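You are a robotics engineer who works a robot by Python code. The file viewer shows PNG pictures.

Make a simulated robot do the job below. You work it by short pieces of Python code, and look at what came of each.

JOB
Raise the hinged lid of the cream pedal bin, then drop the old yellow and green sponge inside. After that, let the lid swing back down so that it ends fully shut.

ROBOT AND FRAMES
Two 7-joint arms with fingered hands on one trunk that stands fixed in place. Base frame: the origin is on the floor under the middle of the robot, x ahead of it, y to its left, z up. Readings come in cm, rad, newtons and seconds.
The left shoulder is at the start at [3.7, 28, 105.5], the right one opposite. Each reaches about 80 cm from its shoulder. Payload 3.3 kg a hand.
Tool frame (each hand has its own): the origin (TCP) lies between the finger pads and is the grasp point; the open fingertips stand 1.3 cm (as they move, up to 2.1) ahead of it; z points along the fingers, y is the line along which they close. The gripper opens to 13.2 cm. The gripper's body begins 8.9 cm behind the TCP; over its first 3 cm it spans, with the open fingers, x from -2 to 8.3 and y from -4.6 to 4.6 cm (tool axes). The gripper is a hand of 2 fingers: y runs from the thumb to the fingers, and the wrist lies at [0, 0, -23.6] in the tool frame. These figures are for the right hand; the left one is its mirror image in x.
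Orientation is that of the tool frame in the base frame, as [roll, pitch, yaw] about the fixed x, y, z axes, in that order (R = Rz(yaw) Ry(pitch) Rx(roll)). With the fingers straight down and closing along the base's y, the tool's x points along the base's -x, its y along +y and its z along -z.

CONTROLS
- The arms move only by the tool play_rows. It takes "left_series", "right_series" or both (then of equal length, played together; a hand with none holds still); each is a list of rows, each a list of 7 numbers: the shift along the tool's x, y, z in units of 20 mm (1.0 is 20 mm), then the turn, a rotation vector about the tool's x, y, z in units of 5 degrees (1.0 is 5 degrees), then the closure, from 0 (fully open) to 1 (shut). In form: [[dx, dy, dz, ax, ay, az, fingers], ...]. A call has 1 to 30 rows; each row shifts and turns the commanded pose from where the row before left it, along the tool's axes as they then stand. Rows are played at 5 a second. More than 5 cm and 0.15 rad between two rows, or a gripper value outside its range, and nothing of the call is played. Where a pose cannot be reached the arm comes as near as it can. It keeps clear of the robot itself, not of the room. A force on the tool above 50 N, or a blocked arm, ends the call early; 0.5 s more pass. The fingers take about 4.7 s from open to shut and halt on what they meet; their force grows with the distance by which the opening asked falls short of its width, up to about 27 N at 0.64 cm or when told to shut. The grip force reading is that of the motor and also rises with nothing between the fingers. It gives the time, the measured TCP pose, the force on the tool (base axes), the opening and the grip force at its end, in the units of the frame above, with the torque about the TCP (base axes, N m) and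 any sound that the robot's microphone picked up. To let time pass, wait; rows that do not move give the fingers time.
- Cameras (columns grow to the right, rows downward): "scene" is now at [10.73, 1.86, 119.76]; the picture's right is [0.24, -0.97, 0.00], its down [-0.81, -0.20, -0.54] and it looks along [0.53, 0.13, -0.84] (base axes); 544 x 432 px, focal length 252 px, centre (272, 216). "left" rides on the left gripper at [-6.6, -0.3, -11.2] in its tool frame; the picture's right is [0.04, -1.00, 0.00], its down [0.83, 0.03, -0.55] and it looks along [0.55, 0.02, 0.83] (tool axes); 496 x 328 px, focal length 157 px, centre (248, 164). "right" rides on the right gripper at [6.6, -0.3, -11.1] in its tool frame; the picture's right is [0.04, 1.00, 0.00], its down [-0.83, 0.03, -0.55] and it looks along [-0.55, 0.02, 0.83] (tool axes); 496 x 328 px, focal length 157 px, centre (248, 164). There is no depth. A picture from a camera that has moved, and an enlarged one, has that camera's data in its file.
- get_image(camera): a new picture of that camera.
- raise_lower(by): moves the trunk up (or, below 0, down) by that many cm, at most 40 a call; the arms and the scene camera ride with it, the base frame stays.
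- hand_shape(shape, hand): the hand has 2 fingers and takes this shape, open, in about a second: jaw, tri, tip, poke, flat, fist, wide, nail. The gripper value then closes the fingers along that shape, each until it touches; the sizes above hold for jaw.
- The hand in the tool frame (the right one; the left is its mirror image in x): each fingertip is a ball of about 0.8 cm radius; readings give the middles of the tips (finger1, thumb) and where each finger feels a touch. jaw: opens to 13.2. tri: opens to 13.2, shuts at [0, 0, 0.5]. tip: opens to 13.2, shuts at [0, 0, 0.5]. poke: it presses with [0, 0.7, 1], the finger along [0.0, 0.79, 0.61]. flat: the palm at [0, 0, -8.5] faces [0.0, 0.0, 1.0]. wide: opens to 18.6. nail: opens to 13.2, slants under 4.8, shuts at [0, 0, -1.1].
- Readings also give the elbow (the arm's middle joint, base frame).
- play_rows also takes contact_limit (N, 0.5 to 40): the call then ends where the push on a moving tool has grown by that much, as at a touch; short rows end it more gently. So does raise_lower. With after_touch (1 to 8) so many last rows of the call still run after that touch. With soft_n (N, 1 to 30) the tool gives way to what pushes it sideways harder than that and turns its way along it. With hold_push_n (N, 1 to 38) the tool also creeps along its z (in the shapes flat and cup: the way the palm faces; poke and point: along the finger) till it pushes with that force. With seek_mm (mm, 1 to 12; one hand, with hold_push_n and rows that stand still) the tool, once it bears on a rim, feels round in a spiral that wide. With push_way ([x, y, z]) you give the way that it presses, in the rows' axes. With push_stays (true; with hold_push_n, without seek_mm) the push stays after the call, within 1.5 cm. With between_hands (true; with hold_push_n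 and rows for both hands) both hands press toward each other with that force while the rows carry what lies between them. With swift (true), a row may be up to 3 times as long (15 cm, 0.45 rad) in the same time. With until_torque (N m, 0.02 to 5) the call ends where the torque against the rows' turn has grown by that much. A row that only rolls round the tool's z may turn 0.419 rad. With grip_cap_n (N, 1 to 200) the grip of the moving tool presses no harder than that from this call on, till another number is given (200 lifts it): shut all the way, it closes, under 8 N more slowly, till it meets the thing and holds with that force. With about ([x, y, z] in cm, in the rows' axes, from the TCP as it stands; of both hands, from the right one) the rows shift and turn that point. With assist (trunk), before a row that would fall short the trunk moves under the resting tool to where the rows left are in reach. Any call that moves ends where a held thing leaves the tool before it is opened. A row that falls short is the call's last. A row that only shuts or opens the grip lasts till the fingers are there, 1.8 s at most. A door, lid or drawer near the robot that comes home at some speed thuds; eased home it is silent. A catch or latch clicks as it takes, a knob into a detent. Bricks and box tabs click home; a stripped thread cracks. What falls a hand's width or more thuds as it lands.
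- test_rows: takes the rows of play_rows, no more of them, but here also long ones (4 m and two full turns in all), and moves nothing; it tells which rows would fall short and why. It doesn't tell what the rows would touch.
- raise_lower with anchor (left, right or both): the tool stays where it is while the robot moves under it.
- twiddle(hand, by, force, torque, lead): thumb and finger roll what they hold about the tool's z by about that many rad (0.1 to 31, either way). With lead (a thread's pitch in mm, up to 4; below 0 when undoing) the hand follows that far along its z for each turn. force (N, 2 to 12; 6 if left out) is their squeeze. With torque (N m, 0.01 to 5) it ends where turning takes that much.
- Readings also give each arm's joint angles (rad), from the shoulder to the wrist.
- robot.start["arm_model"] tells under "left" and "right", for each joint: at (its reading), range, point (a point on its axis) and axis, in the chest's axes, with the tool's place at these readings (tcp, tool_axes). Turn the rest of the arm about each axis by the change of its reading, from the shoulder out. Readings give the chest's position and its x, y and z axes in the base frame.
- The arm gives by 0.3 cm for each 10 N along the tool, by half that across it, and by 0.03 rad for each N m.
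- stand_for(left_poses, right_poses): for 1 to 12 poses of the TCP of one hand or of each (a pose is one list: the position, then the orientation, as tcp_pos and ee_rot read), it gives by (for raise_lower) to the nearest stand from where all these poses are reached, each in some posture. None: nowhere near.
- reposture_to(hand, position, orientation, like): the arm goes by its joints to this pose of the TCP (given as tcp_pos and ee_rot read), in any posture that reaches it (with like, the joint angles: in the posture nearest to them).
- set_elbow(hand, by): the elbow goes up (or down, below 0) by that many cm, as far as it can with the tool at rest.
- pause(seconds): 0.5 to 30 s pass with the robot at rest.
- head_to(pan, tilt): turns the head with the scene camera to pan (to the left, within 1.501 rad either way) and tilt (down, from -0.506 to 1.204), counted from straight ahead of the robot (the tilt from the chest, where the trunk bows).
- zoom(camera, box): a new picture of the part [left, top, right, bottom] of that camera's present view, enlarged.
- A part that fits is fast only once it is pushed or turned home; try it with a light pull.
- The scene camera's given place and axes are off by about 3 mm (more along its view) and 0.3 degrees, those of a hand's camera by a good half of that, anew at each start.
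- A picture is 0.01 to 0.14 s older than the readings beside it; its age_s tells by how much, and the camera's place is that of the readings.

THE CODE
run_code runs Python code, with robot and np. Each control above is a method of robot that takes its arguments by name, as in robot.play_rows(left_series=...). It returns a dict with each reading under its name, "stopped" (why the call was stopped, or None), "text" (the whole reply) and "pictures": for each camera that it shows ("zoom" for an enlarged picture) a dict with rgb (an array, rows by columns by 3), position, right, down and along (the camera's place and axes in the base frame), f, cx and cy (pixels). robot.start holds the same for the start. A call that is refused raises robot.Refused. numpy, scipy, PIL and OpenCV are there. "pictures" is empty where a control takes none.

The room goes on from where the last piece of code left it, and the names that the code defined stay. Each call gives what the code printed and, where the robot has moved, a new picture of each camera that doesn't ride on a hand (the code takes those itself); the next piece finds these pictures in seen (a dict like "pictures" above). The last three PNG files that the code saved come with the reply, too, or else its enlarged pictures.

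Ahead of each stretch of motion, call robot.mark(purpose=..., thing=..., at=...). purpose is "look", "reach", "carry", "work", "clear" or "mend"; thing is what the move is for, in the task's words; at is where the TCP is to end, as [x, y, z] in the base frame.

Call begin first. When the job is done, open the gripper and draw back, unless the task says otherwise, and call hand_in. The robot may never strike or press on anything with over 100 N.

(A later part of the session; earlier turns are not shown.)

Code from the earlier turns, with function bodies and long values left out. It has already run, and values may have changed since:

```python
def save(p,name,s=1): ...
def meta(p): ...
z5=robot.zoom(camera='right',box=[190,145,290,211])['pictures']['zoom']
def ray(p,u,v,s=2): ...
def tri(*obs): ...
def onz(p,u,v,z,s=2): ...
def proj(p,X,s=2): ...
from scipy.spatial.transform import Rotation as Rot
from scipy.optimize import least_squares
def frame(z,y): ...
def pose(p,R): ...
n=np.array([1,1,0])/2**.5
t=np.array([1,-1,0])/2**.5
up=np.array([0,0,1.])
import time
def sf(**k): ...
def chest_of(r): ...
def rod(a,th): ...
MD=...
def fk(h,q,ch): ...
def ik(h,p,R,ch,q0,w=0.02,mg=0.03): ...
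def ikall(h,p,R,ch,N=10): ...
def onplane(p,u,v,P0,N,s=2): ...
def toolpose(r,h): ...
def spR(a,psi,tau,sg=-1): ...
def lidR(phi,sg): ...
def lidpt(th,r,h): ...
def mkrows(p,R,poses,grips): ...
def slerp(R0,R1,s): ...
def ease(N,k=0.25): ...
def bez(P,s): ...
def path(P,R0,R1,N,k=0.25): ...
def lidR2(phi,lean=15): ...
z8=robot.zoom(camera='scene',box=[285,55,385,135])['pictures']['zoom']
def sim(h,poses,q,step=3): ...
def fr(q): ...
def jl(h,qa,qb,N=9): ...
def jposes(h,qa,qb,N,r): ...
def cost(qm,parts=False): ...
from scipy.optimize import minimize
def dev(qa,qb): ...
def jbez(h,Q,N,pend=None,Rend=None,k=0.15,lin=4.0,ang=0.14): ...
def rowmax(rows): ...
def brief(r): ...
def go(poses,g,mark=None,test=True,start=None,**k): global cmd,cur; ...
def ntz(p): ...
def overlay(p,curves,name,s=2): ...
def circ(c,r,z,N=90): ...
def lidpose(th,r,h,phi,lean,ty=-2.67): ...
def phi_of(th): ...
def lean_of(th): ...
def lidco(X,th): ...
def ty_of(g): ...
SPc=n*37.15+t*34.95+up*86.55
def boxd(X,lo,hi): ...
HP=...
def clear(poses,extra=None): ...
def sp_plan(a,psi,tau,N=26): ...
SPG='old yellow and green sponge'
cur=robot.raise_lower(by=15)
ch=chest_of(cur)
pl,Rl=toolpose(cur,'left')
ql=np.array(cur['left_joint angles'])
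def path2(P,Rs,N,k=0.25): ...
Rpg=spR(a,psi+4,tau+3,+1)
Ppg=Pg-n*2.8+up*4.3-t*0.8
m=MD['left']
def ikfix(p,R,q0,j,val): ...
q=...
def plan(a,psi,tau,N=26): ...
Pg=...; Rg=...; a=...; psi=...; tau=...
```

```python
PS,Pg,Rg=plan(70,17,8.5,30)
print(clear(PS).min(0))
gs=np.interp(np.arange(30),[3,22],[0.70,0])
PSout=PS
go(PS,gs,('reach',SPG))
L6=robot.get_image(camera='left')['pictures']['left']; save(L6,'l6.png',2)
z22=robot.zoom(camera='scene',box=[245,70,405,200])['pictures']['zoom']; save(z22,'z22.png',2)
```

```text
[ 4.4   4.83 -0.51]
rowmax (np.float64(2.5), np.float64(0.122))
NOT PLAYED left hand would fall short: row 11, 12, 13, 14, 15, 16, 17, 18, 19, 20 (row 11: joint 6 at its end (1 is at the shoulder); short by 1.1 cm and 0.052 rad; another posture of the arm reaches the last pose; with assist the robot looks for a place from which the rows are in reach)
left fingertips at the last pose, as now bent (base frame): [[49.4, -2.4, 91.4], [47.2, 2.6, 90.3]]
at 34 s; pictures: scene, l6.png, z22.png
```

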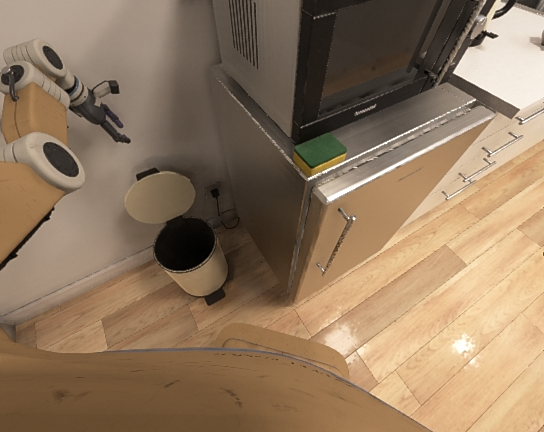

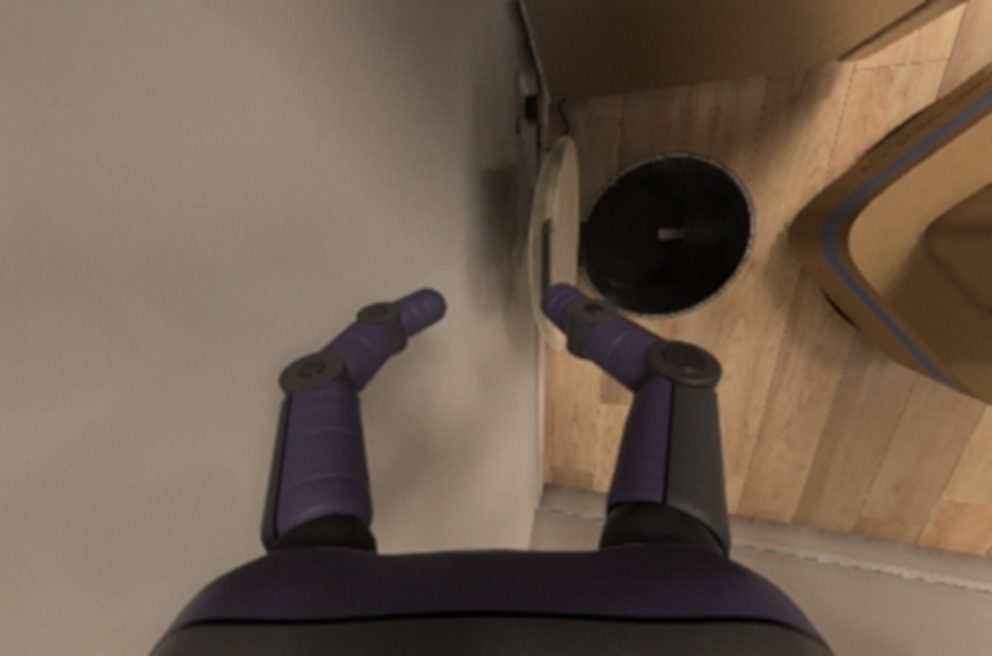

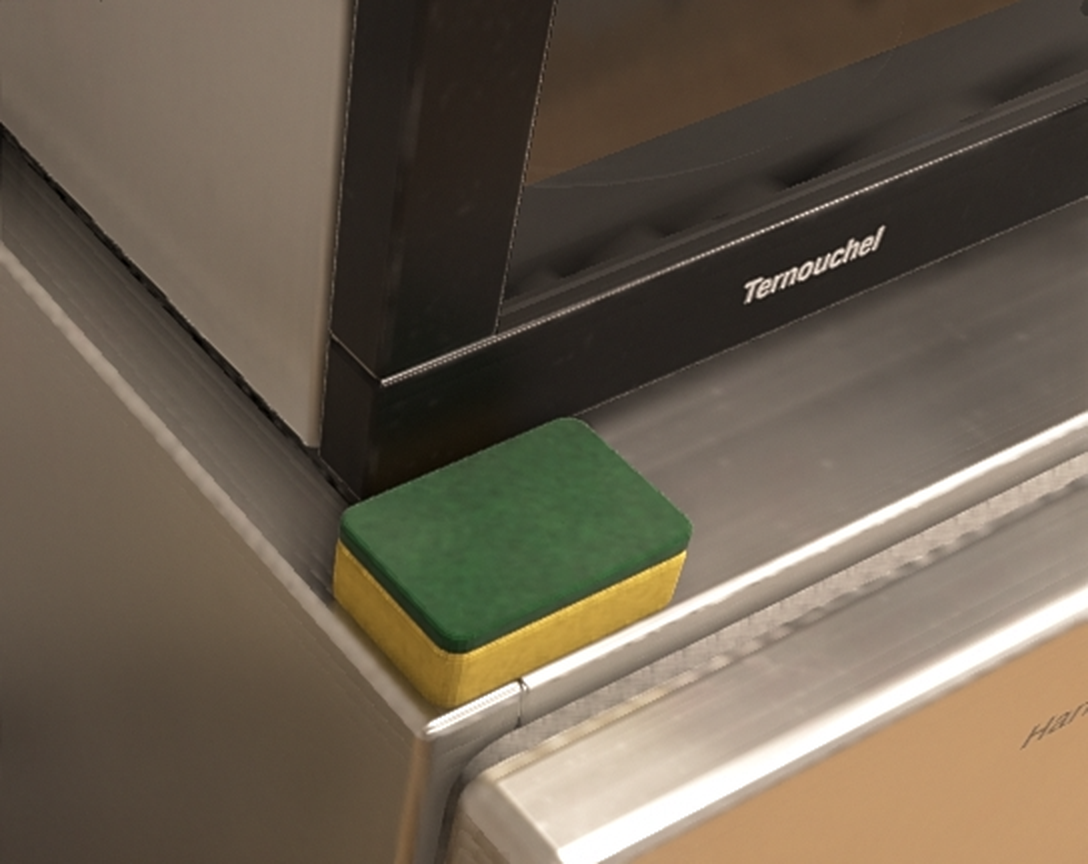

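```python
a,psi,tau=70,17,8.5
Rg=spR(a,psi,tau,+1); Pg=SPc-Rg[:,2]*0.6
Rpg=spR(a,psi+4,tau+3,+1); Ppg=Pg-n*2.8+up*4.3-t*0.8
qpg,e1,e2=ik('left',Ppg,Rpg,ch,np.array([2.1,-.25,-1.85,1.1,-1.3,0.2,1.8])); print(qpg,e1,e2)
def c3(x,parts=False):
    Q=[ql,x[:7],x[7:],qpg]; qs=[bez(Q,s) for s in np.linspace(0,1,11)]; F=[fk('left',q,ch)[:2] for q in qs]
    P=np.array([f[0] for f in F]); d=np.diff(P,axis=0)
    w=np.array([Rot.from_matrix(b[1]@a[1].T).as_rotvec() for a,b in zip(F[:-1],F[1:])])
    cl=clear(F[2:-1]); pen=(np.maximum(0,6-cl)**2).sum()
    if parts: return np.linalg.norm(d,axis=1).sum(),np.linalg.norm(w,axis=1).sum(),pen
    qs=np.array(qs)
    return (d**2).sum()+200*(w**2).sum()+10*pen+100*(np.diff(qs,axis=0)**2).sum()+500*(np.maximum(0,-1.25-qs[2:,5])**2).sum()
bb=[(lo+.05,hi-.05) for lo,hi in m['rg']]*2
t0=time.time()
r=minimize(c3,np.r_[ql+(qpg-ql)/3,ql+(qpg-ql)*2/3],bounds=bb,method='L-BFGS-B',options=dict(maxiter=45)); xq=r.x
print(xq,c3(xq,True),time.time()-t0)
Q=[ql,xq[:7],xq[7:],qpg]
for s in np.linspace(0,1,7): q=bez(Q,s); p,R,pts=fk('left',q,ch); print(q,p,R[:,2],pts[3])
for N in (18,22,26,30):
    PS,dl,da=jbez('left',Q,N,Ppg,Rpg,k=0.2,lin=3,ang=0.12)
    ex=path([Ppg,Pg],Rpg,Rg,4) if N<27 else []
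    rows=mkrows(pl,Rl,PS+ex,[0]*30)
    print(N,rowmax(rows),clear(PS).min(0),robot.test_rows(left_series=rows)['text'].split('\n')[0][:200])
```

```text
[ 2.08 -0.19 -1.81  1.27 -1.32  0.12  1.94] 9.542139978393908e-06 4.026105027548789e-05
[-0.28  0.01  0.31  2.46 -1.42 -1.49  1.81  1.71  0.75 -0.76  2.21 -1.42
 -0.52  1.78] (np.float64(81.57809875201471), np.float64(3.057685435012022), np.float64(44.13448907811563)) 3.452430009841919
[ 1.02  0.42  0.56  0.79 -0.18 -1.51  0.26] [56.24 56.3  77.49] [ 0.36 -0.03 -0.93] [26.14 41.24 96.4 ]
[ 0.62  0.3   0.37  1.47 -0.7  -1.43  0.91] [56.32 48.65 78.28] [ 0.55  0.21 -0.81] [20.27 37.6  87.45]
[ 0.63  0.29  0.07  1.87 -1.05 -1.22  1.35] [59.71 30.7  90.45] [ 0.86 -0.01 -0.5 ] [20.87 36.59 87.51]
[ 0.92  0.32 -0.32  2.01 -1.25 -0.93  1.62] [ 55.83  10.6  100.86] [ 0.83 -0.47 -0.31] [26.4  36.27 93.19]
[ 1.35  0.3  -0.78  1.94 -1.34 -0.58  1.78] [ 48.32  -1.56 101.28] [ 0.56 -0.67 -0.49] [ 31.36  34.68 103.4 ]
[ 1.78  0.15 -1.29  1.68 -1.35 -0.22  1.86] [45.54 -3.17 95.67] [ 0.39 -0.46 -0.8 ] [ 32.27  29.88 114.54]
[ 2.08 -0.19 -1.81  1.27 -1.32  0.12  1.94] [48.22  0.12 91.41] [ 0.39 -0.03 -0.92] [ 29.12  19.9  121.  ]
18 (np.float64(6.28), np.float64(0.253)) [ 4.4   0.   -0.11] every row is in reach
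22 (np.float64(5.15), np.float64(0.208)) [ 4.4   0.   -0.33] every row is in reach
26 (np.float64(4.36), np.float64(0.176)) [ 4.4   0.   -0.45] every row is in reach
30 (np.float64(3.78), np.float64(0.153)) [ 4.4   0.   -0.52] every row is in reach
at 34 s; pictures: scene
```

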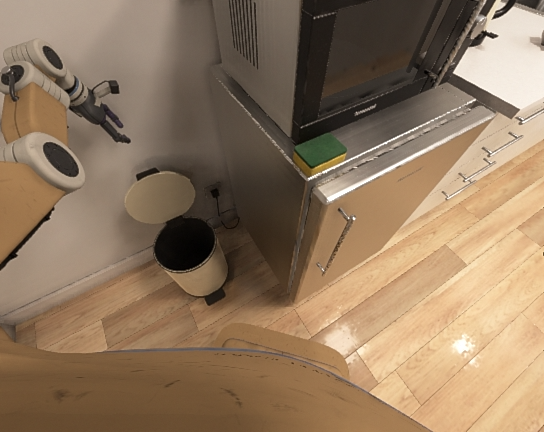

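```python
def sd_mw(F):
    out=[]
    for p,R in F:
        X=p+HP@R.T; a_=42-X@n; b_=32.9-X@t
        out.append((np.hypot(np.maximum(a_,0),np.maximum(b_,0))+np.minimum(np.maximum(a_,b_),0)).min())
    return np.array(out)
def c3(x,parts=False):
    Q=[ql,x[:7],x[7:14],x[14:],qpg]; qs=np.array([bez(Q,s) for s in np.linspace(0,1,15)]); F=[fk('left',q,ch)[:2] for q in qs]
    P=np.array([f[0] for f in F]); d=np.diff(P,axis=0)
    w=np.array([Rot.from_matrix(b[1]@a[1].T).as_rotvec() for a,b in zip(F[:-1],F[1:])])
    xl=np.interp(P[:,1],[0,5,15,30,56],[48.3,45.5,44,47,56.5])
    pen=(np.maximum(0,P[:,0]-xl)**2).sum()+(np.maximum(0,np.interp(P[:,1],[0,12,30,56],[91.4,92,84,70])-P[:,2])**2).sum()
    if parts: return np.linalg.norm(d,axis=1).sum(),np.linalg.norm(w,axis=1).sum(),pen
    return (d**2).sum()+200*(w**2).sum()+10*pen+100*(np.diff(qs,axis=0)**2).sum()+500*(np.maximum(0,-1.25-qs[3:,5])**2).sum()+500*(np.maximum(0,0.25-qs[:10,1])**2).sum()+5000*(np.maximum(0,qs-m['rg'][:,1]+.1)**2+np.maximum(0,m['rg'][:,0]+.1-qs)**2).sum()
x0=np.r_[[0.1,.3,.3,2.0,-.7,-1.4,1.0],[0.3,.5,-.2,2.5,-1.2,-1.0,1.6],[1.5,.5,-1.0,2.1,-1.4,-.4,1.8]]
r=minimize(c3,x0,method='L-BFGS-B',options=dict(maxiter=120)); xq=r.x
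print(c3(xq,True))
Q=[ql,xq[:7],xq[7:14],xq[14:],qpg]
for s in np.linspace(0,1,7): q=bez(Q,s); p,R,pts=fk('left',q,ch); print(q,p,R[:,2],pts[3])
for N in (18,22,26,30):
    PS,dl,da=jbez('left',Q,N,Ppg,Rpg,k=0.2,lin=3,ang=0.12)
    ex=path([Ppg,Pg],Rpg,Rg,4) if N<27 else []
    rows=mkrows(pl,Rl,PS+ex,[0]*30)
    print(N,rowmax(rows),clear(PS).min(0),robot.test_rows(left_series=rows)['text'].split('\n')[0][:200])
print(clear(PS).T)
for p,R in PS[-10:]: print(ntz(p+R@[0,7.4,.5]),ntz(p+R@[0,-7.4,.5]))
```

```text
(np.float64(63.46154754954263), np.float64(2.3512223340368297), np.float64(0.2833186372284947))
[ 1.02  0.42  0.56  0.79 -0.18 -1.51  0.26] [56.24 56.3  77.49] [ 0.36 -0.03 -0.93] [26.14 41.24 96.4 ]
[ 0.66  0.54  0.26  1.21 -1.05 -1.16  0.97] [55.27 52.51 74.96] [ 0.52  0.16 -0.84] [19.63 43.65 90.66]
[ 0.64  0.82 -0.15  1.53 -1.33 -0.74  1.36] [52.65 45.17 77.42] [ 0.58  0.01 -0.82] [16.83 49.14 94.14]
[ 0.91  1.01 -0.6   1.8  -1.37 -0.37  1.6 ] [48.99 35.96 81.21] [ 0.5  -0.21 -0.84] [ 17.57  51.96 100.09]
[ 1.35  0.94 -1.02  1.96 -1.36 -0.11  1.78] [45.85 24.07 86.66] [ 0.37 -0.4  -0.84] [ 22.2   50.25 105.63]
[ 1.82  0.54 -1.41  1.86 -1.37  0.04  1.91] [44.3  12.13 91.4 ] [ 0.25 -0.33 -0.91] [ 29.41  40.62 114.74]
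[ 2.08 -0.19 -1.81  1.27 -1.32  0.12  1.94] [48.22  0.12 91.41] [ 0.39 -0.03 -0.92] [ 29.12  19.9  121.  ]
18 (np.float64(4.96), np.float64(0.201)) [ 4.4   4.79 -0.6 ] every row is in reach
22 (np.float64(4.06), np.float64(0.164)) [ 4.4   4.68 -0.65] every row is in reach
26 (np.float64(3.44), np.float64(0.139)) [ 4.4   4.63 -0.67] every row is in reach
30 (np.float64(2.98), np.float64(0.12)) [ 4.4   4.6  -0.69] every row is in reach
[[24.29 23.93 23.3  22.73 22.31 22.06 21.91 21.81 20.85 19.35 17.94 16.6
  15.31 14.01 12.71 11.48 10.31  9.28  8.53  8.11  8.03  8.17  8.41  8.53
   8.28  7.82  6.47  5.25  4.6   4.4 ]
 [27.35 26.97 26.47 25.99 25.61 25.36 25.21 25.11 24.42 22.84 21.34 19.94
  18.61 17.31 15.96 14.56 13.11 11.61 10.09  8.52  6.9   5.22  4.6   5.54
   6.82  6.95  8.03  8.05  7.4   7.19]
 [-0.69 -0.54 -0.2   0.43  1.46  2.93  4.8   6.99  9.44 12.09 14.89 17.76
  20.66 23.53 26.35 28.92 30.53 31.87 33.32 34.92 36.73 38.82 41.24 43.96
  46.68 48.09 48.79 49.33 49.66 49.78]]
[44.18 25.31 92.51] [45.13 12.61 84.98]
[41.51 27.02 93.37] [43.49 14.18 86.27]
[38.97 28.88 93.92] [41.98 15.9  87.48]
[36.72 30.97 94.07] [40.65 17.83 88.49]
[34.93 33.28 93.83] [39.52 20.   89.19]
[33.66 35.65 93.37] [38.61 22.24 89.53]
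[32.8  37.8  92.93] [37.9  24.31 89.59]
[32.2  39.49 92.62] [37.36 25.96 89.55]
[31.83 40.56 92.47] [37.02 27.02 89.49]
[31.71 40.93 92.42] [36.9  27.39 89.47]
at 34 s; pictures: scene
```

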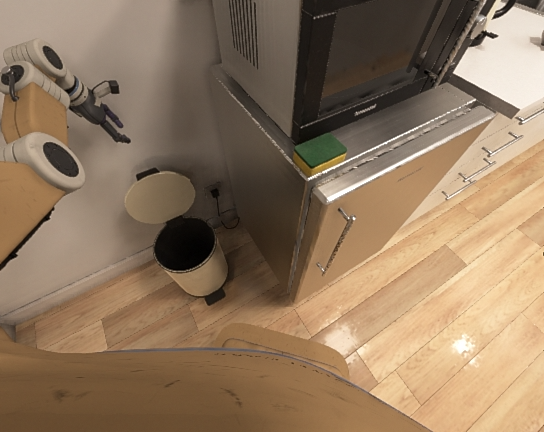

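```python
gs=np.interp(np.arange(30),[4,23],[0.70,0])
PSout=PS; Qout=Q
go(PS,gs,('reach',SPG))
L6=robot.get_image(camera='left')['pictures']['left']; save(L6,'l6.png',2)
z23=robot.zoom(camera='scene',box=[245,70,405,200])['pictures']['zoom']; save(z23,'z23.png',2)
```

```text
rowmax (np.float64(2.98), np.float64(0.12))
NOT PLAYED left hand would fall short: row 15, 16, 17, 18, 19, 20, 21, 22, 23 (row 15: joint 6 at its end (1 is at the shoulder); short by 0.6 cm and 0.017 rad; another posture of the arm reaches the last pose; with assist the robot looks for a place from which the rows are in reach)
left fingertips at the last pose, as now bent (base frame): [[49.4, -2.4, 91.4], [47.2, 2.6, 90.3]]
at 34 s; pictures: scene, l6.png, z23.png
```

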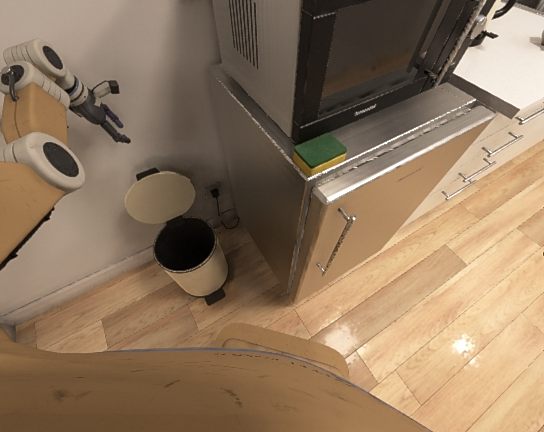

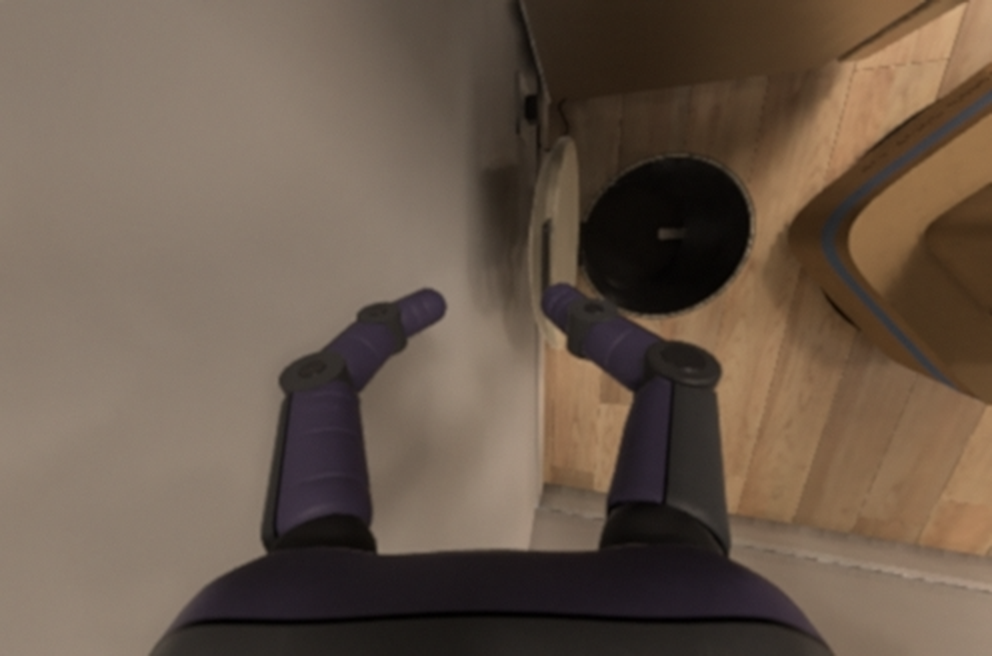

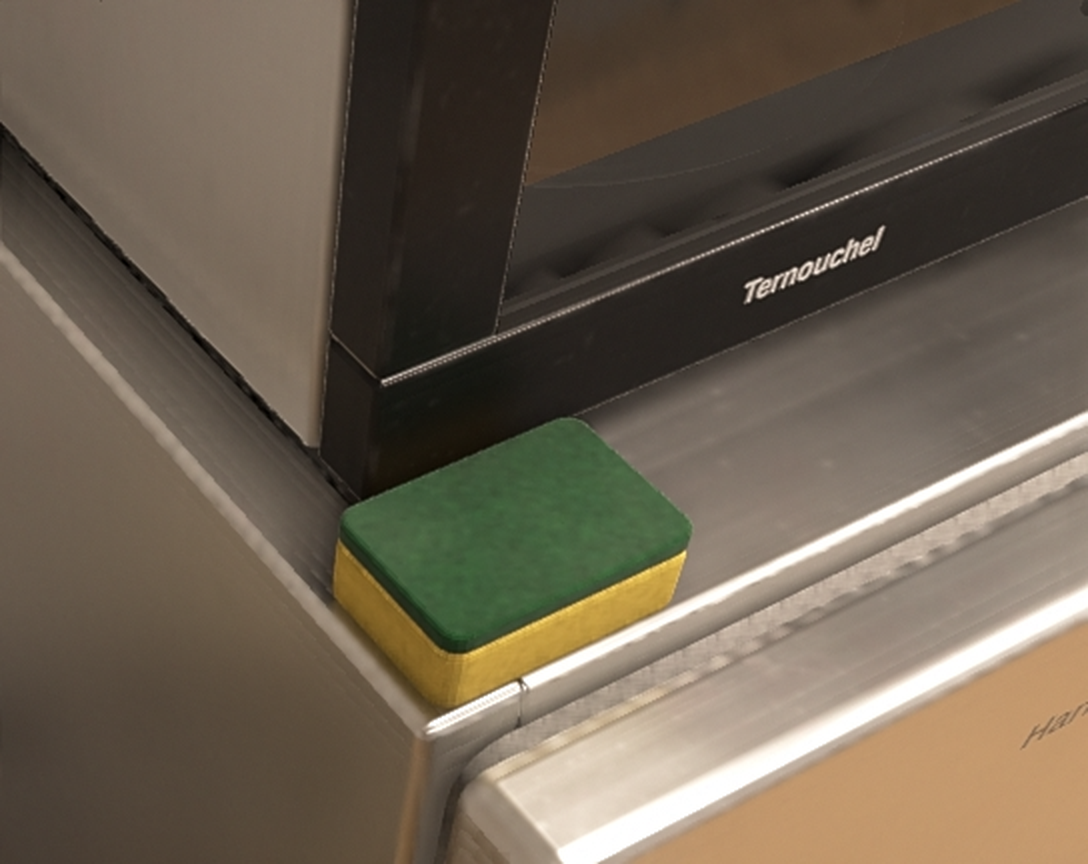

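```python
for nm,g in (('zero',[0]*30),('zero',[0]*30),('ramp',gs),('ramp',gs),('const',[0.7]*30),('step4',[0.7]*4+[0]*26),('step1',[0.7]*1+[0]*29),('late ramp',np.interp(np.arange(30),[18,29],[0.7,0])),('step20',[0.7]*20+[0]*10),('step16',[0.7]*16+[0]*14)):
    print(nm,robot.test_rows(left_series=mkrows(pl,Rl,PS,g))['text'].split('\n')[0][:150])
```

```text
zero every row is in reach
zero every row is in reach
ramp left hand would fall short: row 15, 16, 17, 18, 19, 20, 21, 22, 23 (row 15: joint 6 at its end (1 is at the shoulder); short by 0.6 cm and 0.017 rad; 
ramp left hand would fall short: row 15, 16, 17, 18, 19, 20, 21, 22, 23 (row 15: joint 6 at its end (1 is at the shoulder); short by 0.6 cm and 0.017 rad; 
const every row is in reach
step4 every row is in reach
step1 every row is in reach
late ramp every row is in reach
step20 every row is in reach
step16 every row is in reach
at 34 s; pictures: scene
```

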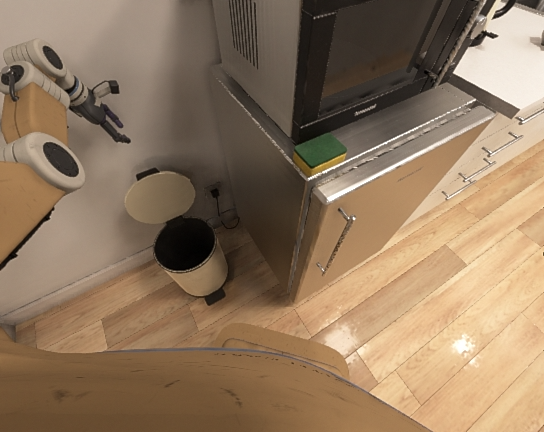

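```python
go(PS,[0.7]*4+[0]*26,('reach',SPG))
L6=robot.get_image(camera='left')['pictures']['left']; save(L6,'l6.png',2)
z23=robot.zoom(camera='scene',box=[245,70,405,200])['pictures']['zoom']; save(z23,'z23.png',2)
```

```text
rowmax (np.float64(2.98), np.float64(0.12))
stopped None t 42.9
   left_tcp_pos: [48.09, 0.15, 91.48]
   left_ee_rot: [2.933, -0.338, 0.488]
   left_wrist_force: [-0.5, 0.2, -0.3]
   left_moment: [-0.02, -0.01, 0.0]
   left_gripper_width: 13.13
   left_gripper_force: 0.1
   left_shape: jaw
   left_fingertips: [[0.04, 7.37, 0.56], [-0.01, -7.51, 0.56]]
   left_joint angles: [2.147, -0.195, -1.897, 1.323, -1.225, 0.194, 1.995]
   left_elbow: [28.12, 19.88, 122.57]
   left joints allow a turn about the tool's z of: [0.698, -1.047]
   chest position: [1.75, -0.09, 109.6]
err [-0.13  0.03  0.07] [ 0.12  0.31 -0.1 ]
at 43 s; pictures: scene, l6.png, z23.png
```

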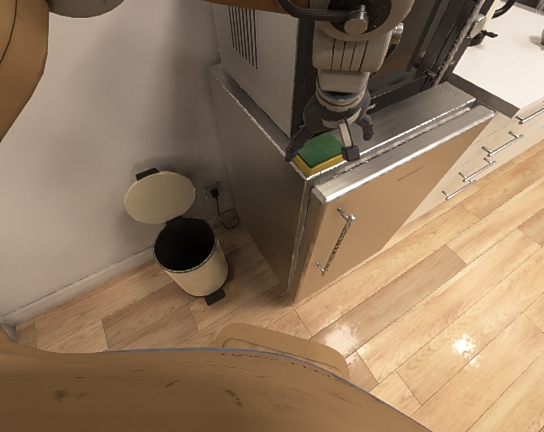

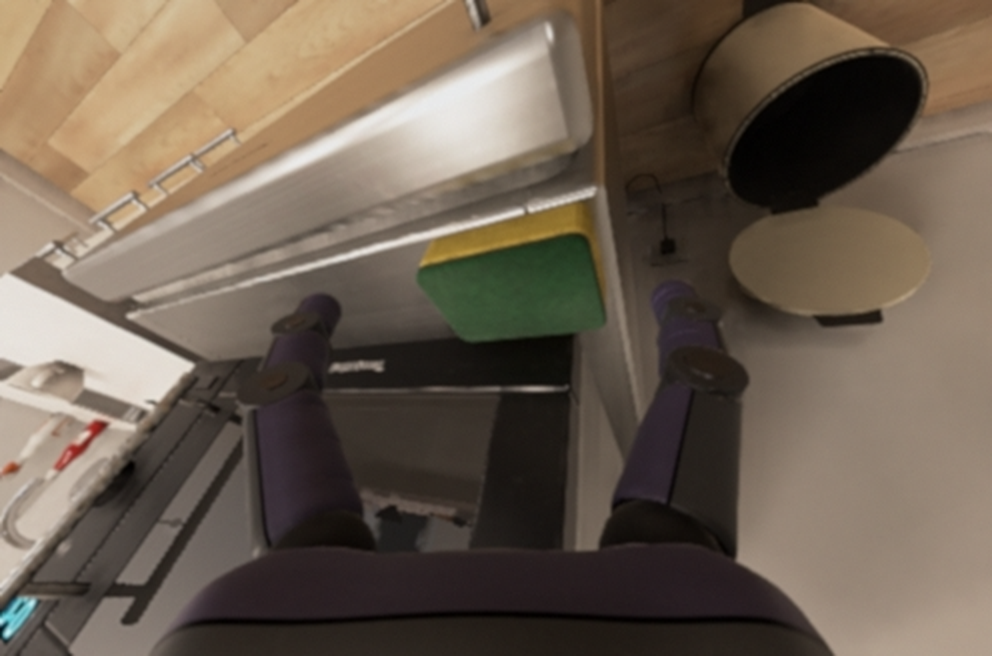

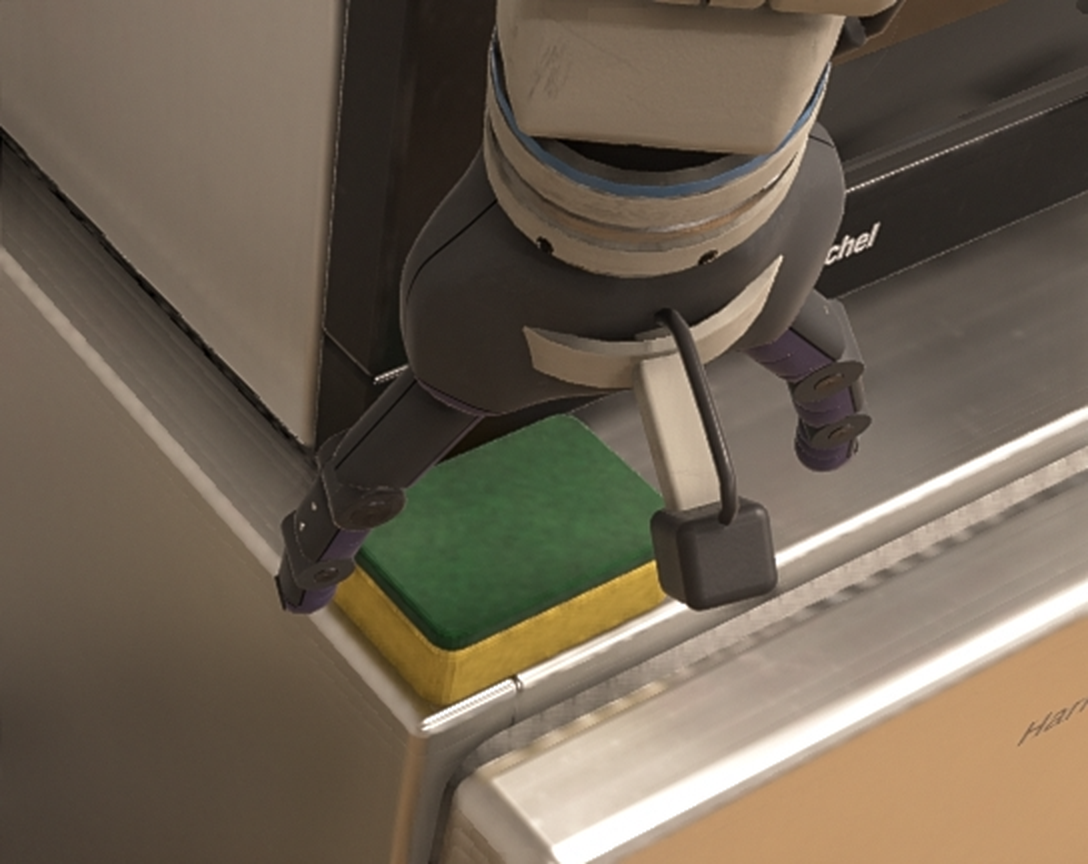

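```python
ch=chest_of(cur); pl,Rl=toolpose(cur,'left')
z24=robot.zoom(camera='left',box=[190,85,330,178])['pictures']['zoom']
def W(a,b,c): return n*a+t*b+up*c
def seg(a,b,N=20): return np.linspace(a,b,N)
cs=[(33.9,30.3),(40.5,30.3),(40.5,39.6),(33.9,39.6)]
cv=[(seg(W(*cs[i],z),W(*cs[(i+1)%4],z)),col) for z,col in ((88.1,'red'),(84.8,'blue')) for i in range(4)]
overlay(z24,cv,'o1.png'); overlay(z23,cv+[([pl+Rl@np.array(f) for f in cur['left_fingertips']],'yellow')],'o2.png')
print('seam',[ (ntz(o[0]),o[1]) for o in [tri((L6,526,209),(z23,516,680),(z5,403,260),(z8,556,678))]])
for a in (70,75,80):
  for psi,tau in ((11,7),(14,7),(14,8.5),(17,8.5)):
    R=spR(a,psi,tau,1); P=SPc-R[:,2]*.6
    print(a,psi,tau,robot.test_rows(left_series=mkrows(pl,Rl,path([pl,P],Rl,R,8),[0]*8))['text'].split('\n')[0][:120])
```

```text
seam [(array([34.04, 33.52, 84.65]), array([0.11, 0.1 , 0.08, 0.05]))]
70 11 7 left hand would fall short: row 6, 7 (row 6: the arm would meet the robot's body; short by 0.8 cm and 0.035 rad; no clea
70 14 7 left hand would fall short: row 6, 7 (row 6: the arm would meet the robot's body; short by 0.7 cm and 0.017 rad; no clea
70 14 8.5 left hand would fall short: row 6 (row 6: the arm would meet the robot's body; short by 0.5 cm and 0.017 rad; another po
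70 17 8.5 every row is in reach
75 11 7 left hand would fall short: row 5, 6, 7 (row 5: the arm would meet the robot's body; short by 0.9 cm and 0.035 rad; no c
75 14 7 left hand would fall short: row 6, 7 (row 6: the arm would meet the robot's body; short by 0.8 cm and 0.017 rad; no clea
75 14 8.5 every row is in reach
75 17 8.5 every row is in reach
80 11 7 left hand would fall short: row 6, 7 (row 6: the arm would meet the robot's body; short by 0.8 cm and 0.035 rad; no clea
80 14 7 left hand would fall short: row 6, 7 (row 6: the arm would meet the robot's body; short by 0.4 cm and 0.017 rad; no clea
80 14 8.5 every row is in reach
80 17 8.5 every row is in reach
at 43 s; pictures: scene, o1.png, o2.png
```

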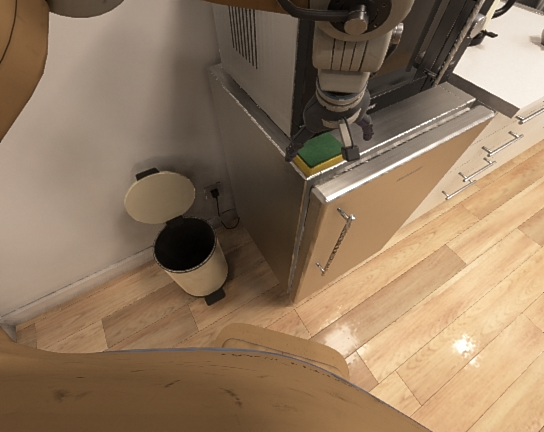

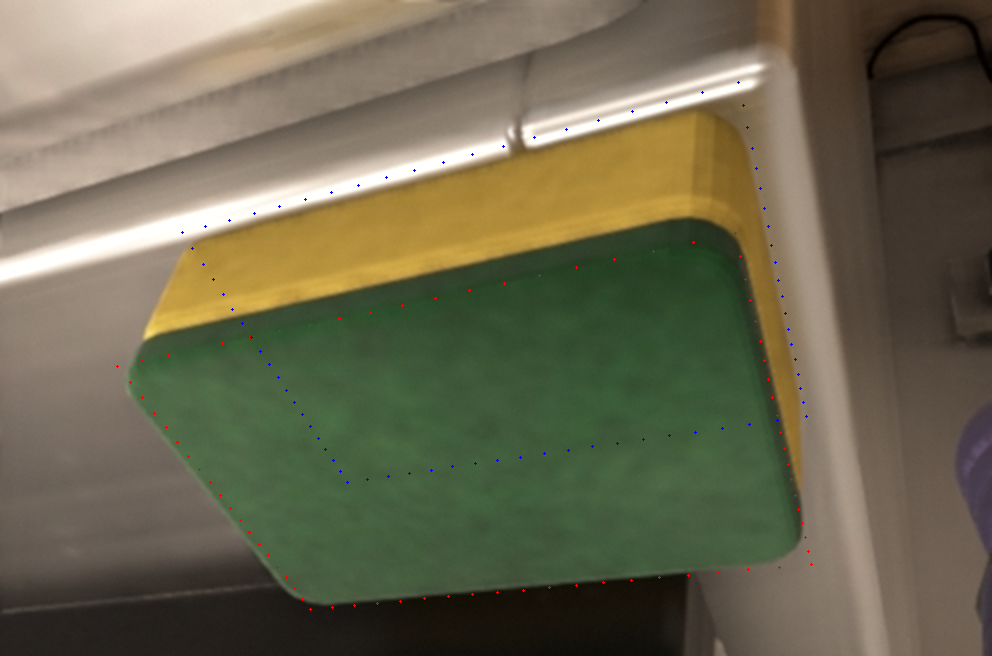

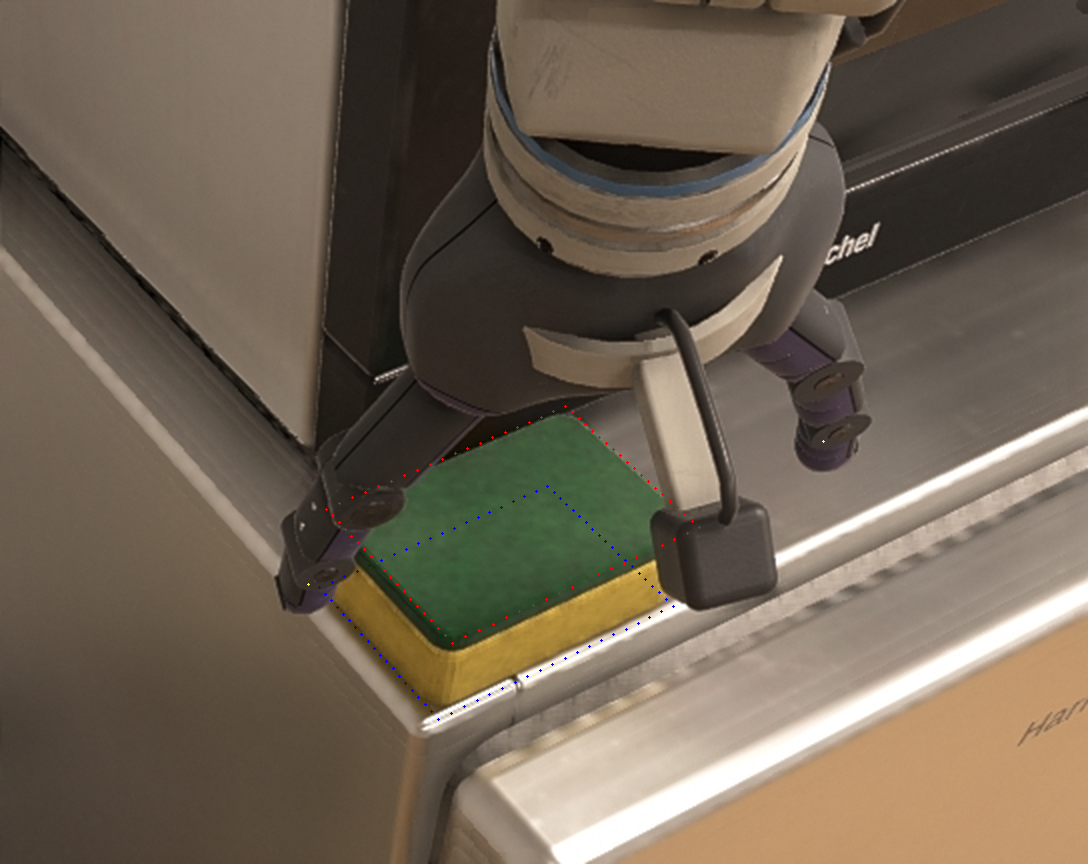

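```python
SPc=W(37.2,34.9,86.45)
Rg=spR(76,14.5,8.5,1); Pg=SPc-Rg[:,2]*.55
go(path([pl,Pg+up*2-n*.8,Pg],Rl,Rg,9),0,('reach',SPG),contact_limit=4)
pl,Rl=toolpose(cur,'left')
for f in cur['left_fingertips']: print(ntz(pl+Rl@np.array(f)))
z25=robot.zoom(camera='left',box=[130,85,370,244])['pictures']['zoom']; save(z25,'z25.png',2)
```

```text
rowmax (np.float64(0.74), np.float64(0.02))
stopped None t 45.6
   left_tcp_pos: [50.94, 1.54, 86.87]
   left_ee_rot: [2.984, -0.244, 0.566]
   left_wrist_force: [-0.8, 0.2, -0.6]
   left_moment: [-0.01, -0.01, -0.01]
   left_gripper_width: 13.13
   left_gripper_force: 0.1
   left_shape: jaw
   left_fingertips: [[0.04, 7.37, 0.56], [-0.01, -7.51, 0.56]]
   left_joint angles: [2.012, -0.262, -2.016, 1.025, -1.203, 0.311, 1.874]
   left_elbow: [29.24, 17.94, 118.43]
   left joints allow a turn about the tool's z of: [0.0, -1.222]
   chest position: [1.78, -0.1, 109.6]
err [ 0.11 -0.09 -0.11] [-0.15 -0.26 -0.25]
[35.4  42.1  87.47]
[39.1  27.87 85.19]
at 46 s; pictures: scene, z25.png
```

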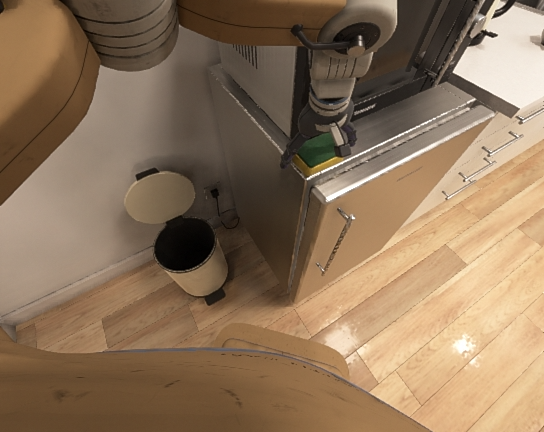

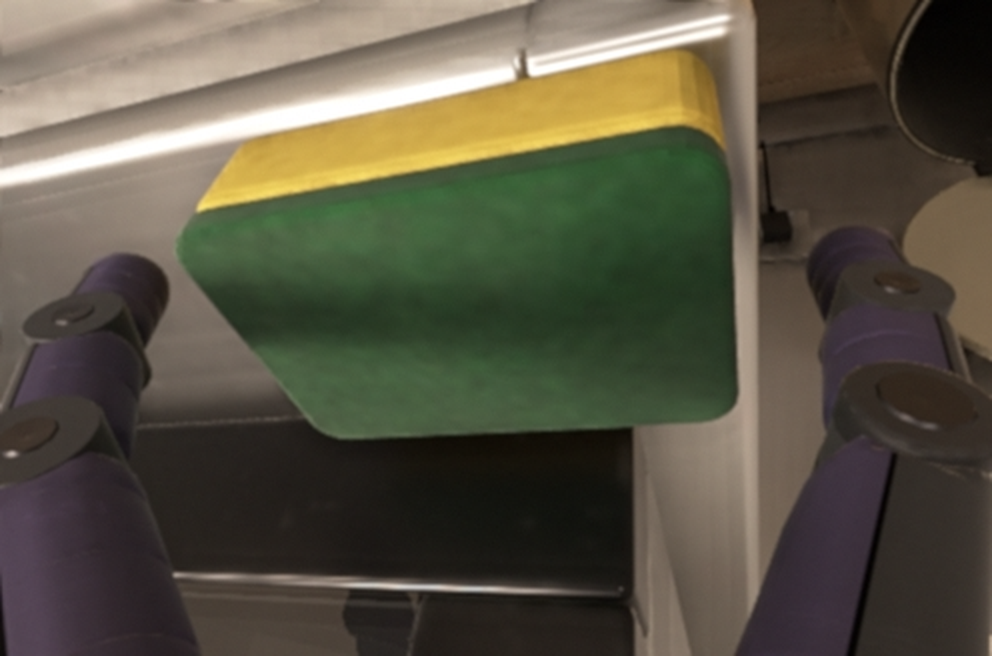

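```python
PS=[(pl+up*0.1,Rl),(pl+up*0.2,Rl)]+[(pl+up*0.2,Rl)]*7
go(PS,1.0,('reach',SPG),grip_cap_n=8)
pl,Rl=toolpose(cur,'left')
for f in cur['left_fingertips']: print(ntz(pl+Rl@np.array(f)))
z26=robot.zoom(camera='left',box=[130,85,370,244])['pictures']['zoom']; save(z26,'z26.png',2)
```

```text
rowmax (np.float64(0.1), np.float64(0.0))
stopped None t 47.9
   left_tcp_pos: [51.09, 1.6, 87.06]
   left_ee_rot: [2.985, -0.246, 0.568]
   left_wrist_force: [-0.3, 1.2, 0.7]
   left_mean force: [0.06, 0.19, 0.22]
   left_moment: [0.09, 0.05, -0.01]
   left_gripper_width: 8.57
   left_gripper_force: 4.8
   left_shape: jaw
   left_fingertips: [[-0.02, 5.06, 0.61], [0.03, -5.31, 0.37]]
   left_touch: [-, [-0.15, -5.91, 1.12]]
   left_joint angles: [2.018, -0.264, -2.014, 1.019, -1.206, 0.316, 1.871]
   left_elbow: [28.87, 18.04, 118.9]
   left joints allow a turn about the tool's z of: [0.0, -1.396]
   chest position: [1.75, -0.09, 109.6]
err [ 0.15  0.06 -0.01] [ 0.11 -0.07  0.13]
[36.1  39.95 87.24]
[38.69 30.   85.91]
at 48 s; pictures: scene, z26.png
```

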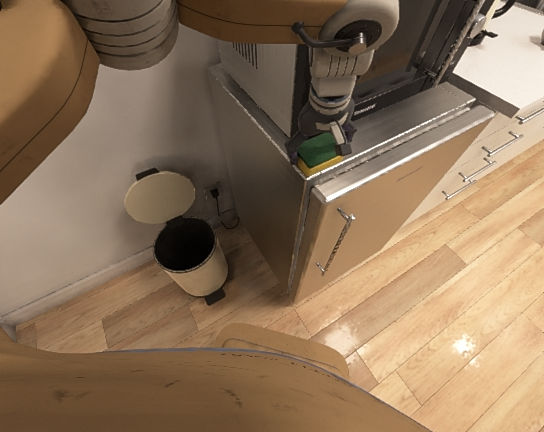

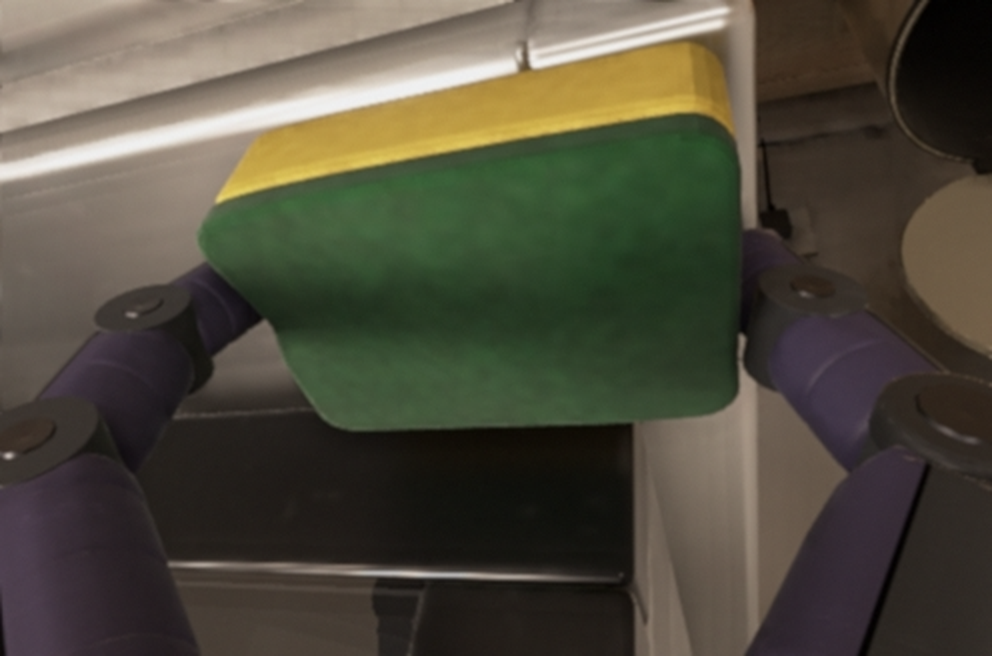

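```python
Rup=spR(72,21,12,1); Pup=pl+up*4.2-n*2.2-t*0.8
go(path([pl,pl+up*2.5-n*0.3,Pup],Rl,Rup,8),1.0,('carry',SPG))
z27=robot.zoom(camera='left',box=[130,85,370,244])['pictures']['zoom']; save(z27,'z27.png',2)
```

```text
rowmax (np.float64(0.75), np.float64(0.02))
stopped None t 50.0
   left_tcp_pos: [48.79, 0.66, 91.34]
   left_ee_rot: [2.927, -0.303, 0.489]
   left_wrist_force: [0.4, -0.2, 0.6]
   left_moment: [0.0, 0.02, 0.02]
   left_gripper_width: 5.26
   left_gripper_force: 8.1
   left_shape: jaw
   left_fingertips: [[-0.02, 3.26, 0.47], [0.04, -3.64, 0.41]]
   left_joint angles: [2.122, -0.161, -1.881, 1.293, -1.229, 0.208, 1.941]
   left_elbow: [28.75, 20.6, 122.06]
   left joints allow a turn about the tool's z of: [1.571, -1.222]
   chest position: [1.76, -0.08, 109.6]
err [-0.18  0.05  0.08] [0.15 0.34 0.24]
at 50 s; pictures: scene, z27.png
```

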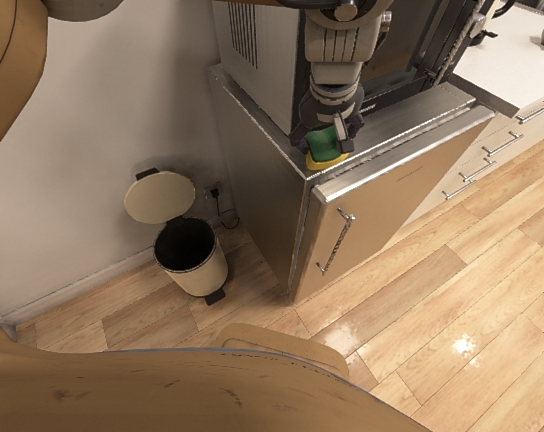

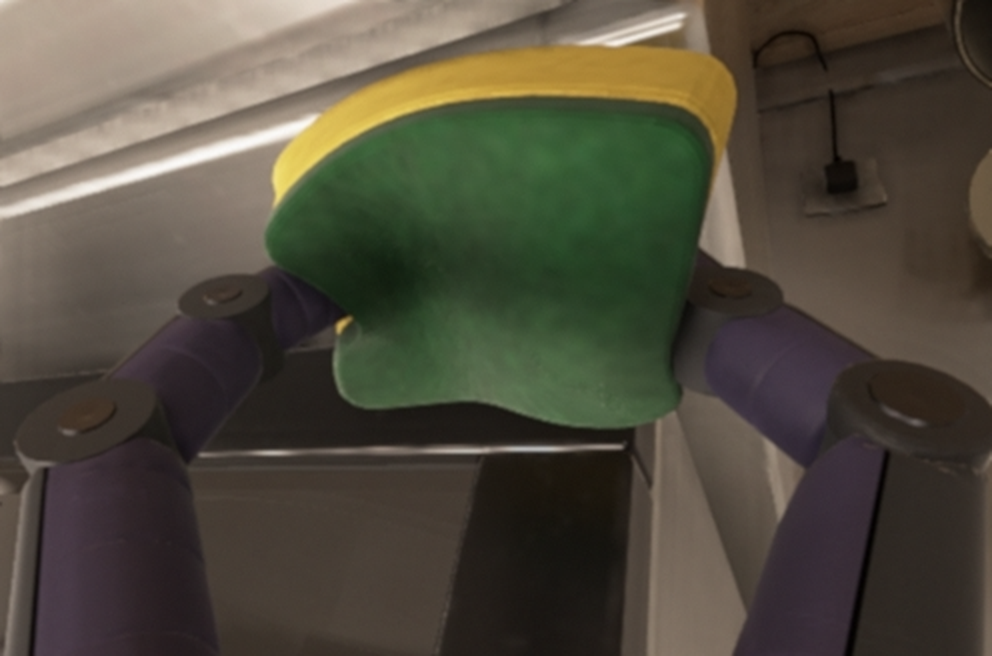

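```python
ch=chest_of(cur); pl,Rl=toolpose(cur,'left'); ql=np.array(cur['left_joint angles'])
Rd=lidR2(66,16); Pd=np.array([45.3,45.3,48.5])
qd,e1,e2=ik('left',Pd,Rd,ch,np.array([0.3,.4,0,0.8,-.3,-.5,0.6])); print(qd,e1,e2)
def c4(x,parts=False):
    Q=[ql,x[:7],x[7:14],x[14:],qd]; qs=np.array([bez(Q,s) for s in np.linspace(0,1,15)]); F=[fk('left',q,ch)[:2] for q in qs]
    P=np.array([f[0] for f in F]); d=np.diff(P,axis=0)
    w=np.array([Rot.from_matrix(b[1]@a[1].T).as_rotvec() for a,b in zip(F[:-1],F[1:])])
    xl=np.interp(P[:,1],[0.6,5,15,30,56],[48.8,46,44,47,56.5])
    pen=(np.maximum(0,P[:,0]-xl)**2).sum()+(np.maximum(0,np.interp(P[:,1],[0,10,18,30,45],[91.4,92,88,70,45])-P[:,2])**2).sum()
    if parts: return np.linalg.norm(d,axis=1).sum(),np.linalg.norm(w,axis=1).sum(),pen
    return (d**2).sum()+200*(w**2).sum()+10*pen+100*(np.diff(qs,axis=0)**2).sum()+500*(np.maximum(0,-1.25-qs[3:,5])**2).sum()+500*(np.maximum(0,0.25-qs[4:,1])**2).sum()+5000*(np.maximum(0,qs-m['rg'][:,1]+.1)**2+np.maximum(0,m['rg'][:,0]+.1-qs)**2).sum()
r=minimize(c4,np.r_[Qout[3],Qout[2],Qout[1]],method='L-BFGS-B',options=dict(maxiter=120)); xq=r.x
print(c4(xq,True))
Q=[ql,xq[:7],xq[7:14],xq[14:],qd]
for s in np.linspace(0,1,7): q=bez(Q,s); p,R,pts=fk('left',q,ch); print(q,p,R[:,2],pts[3])
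EX=np.array([[a,b,c] for a in (-4.5,4.5) for b in (-4.5,4.5) for c in (4,-1)])
for N in (24,30):
    PS,dl,da=jbez('left',Q,N,Pd,Rd,k=0.22,lin=3,ang=0.12)
    rows=mkrows(pl,Rl,PS,[1]*30)
    print(N,rowmax(rows),robot.test_rows(left_series=rows)['text'].split('\n')[0][:200])
print(clear(PS,EX).T)
rr=robot.zoom(camera='left',box=[130,85,370,244]); z28=rr['pictures']['zoom']; save(z28,'z28.png',2)
z29=robot.zoom(camera='scene',box=[275,100,385,190])['pictures']['zoom']; save(z29,'z29.png',2)
```

```text
[ 0.28  0.3   0.16  0.86 -0.3  -0.59  0.8 ] 8.01554798809705e-06 1.2105490440910567e-05
(np.float64(67.43736357226612), np.float64(2.100859243448885), np.float64(0.312666155279635))
[ 2.12 -0.16 -1.88  1.29 -1.23  0.21  1.94] [48.52  0.5  91.63] [ 0.36 -0.05 -0.93] [ 28.92  20.44 122.11]
[ 1.99  0.35 -1.64  1.64 -1.34  0.24  1.95] [44.72 10.5  91.55] [ 0.16 -0.22 -0.96] [ 30.16  35.05 119.23]
[ 1.67  0.7  -1.41  1.69 -1.37  0.15  1.87] [44.82 19.13 86.04] [ 0.11 -0.36 -0.93] [ 27.53  44.42 110.96]
[ 1.23  0.86 -1.13  1.57 -1.31 -0.04  1.73] [45.98 26.68 76.58] [ 0.17 -0.39 -0.91] [ 23.23  48.22 102.64]
[ 0.77  0.82 -0.76  1.35 -1.13 -0.28  1.53] [47.24 32.86 66.05] [ 0.3  -0.32 -0.9 ] [18.83 47.89 94.92]
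[ 0.4   0.62 -0.31  1.1  -0.81 -0.5   1.24] [47.37 39.07 56.17] [ 0.43 -0.16 -0.89] [14.11 44.03 87.73]
[ 0.28  0.3   0.16  0.86 -0.3  -0.59  0.8 ] [45.3 45.3 48.5] [ 0.47  0.08 -0.88] [12.25 36.83 83.22]
24 (np.float64(3.59), np.float64(0.126)) every row is in reach
30 (np.float64(2.88), np.float64(0.101)) every row is in reach
[[ 0.63  1.35  2.83  3.46  3.85  3.94  3.23  3.09  4.26  4.53  4.86  5.9
   7.07  8.2   9.3  10.33 10.97 11.61 12.29 13.06 13.99 15.11 16.43 17.96
  19.58 21.13 22.46 23.42 23.99 24.17]
 [ 1.04  1.95  2.96  2.28  1.23  1.75  3.4   3.81  5.31  6.69  7.98  9.2
  10.63 12.41 14.44 16.64 18.94 21.32 22.56 23.83 25.27 26.86 28.57 30.35
  32.1  33.68 34.96 35.86 36.36 36.51]
 [45.47 45.37 45.15 44.72 44.02 42.92 41.05 38.5  36.23 34.26 32.59 31.17
  29.99 29.01 28.22 27.16 25.86 24.63 23.46 22.18 20.99 19.92 18.98 17.94
  17.   16.29 15.79 15.48 15.3  15.25]]
at 50 s; pictures: scene, z28.png, z29.png
```

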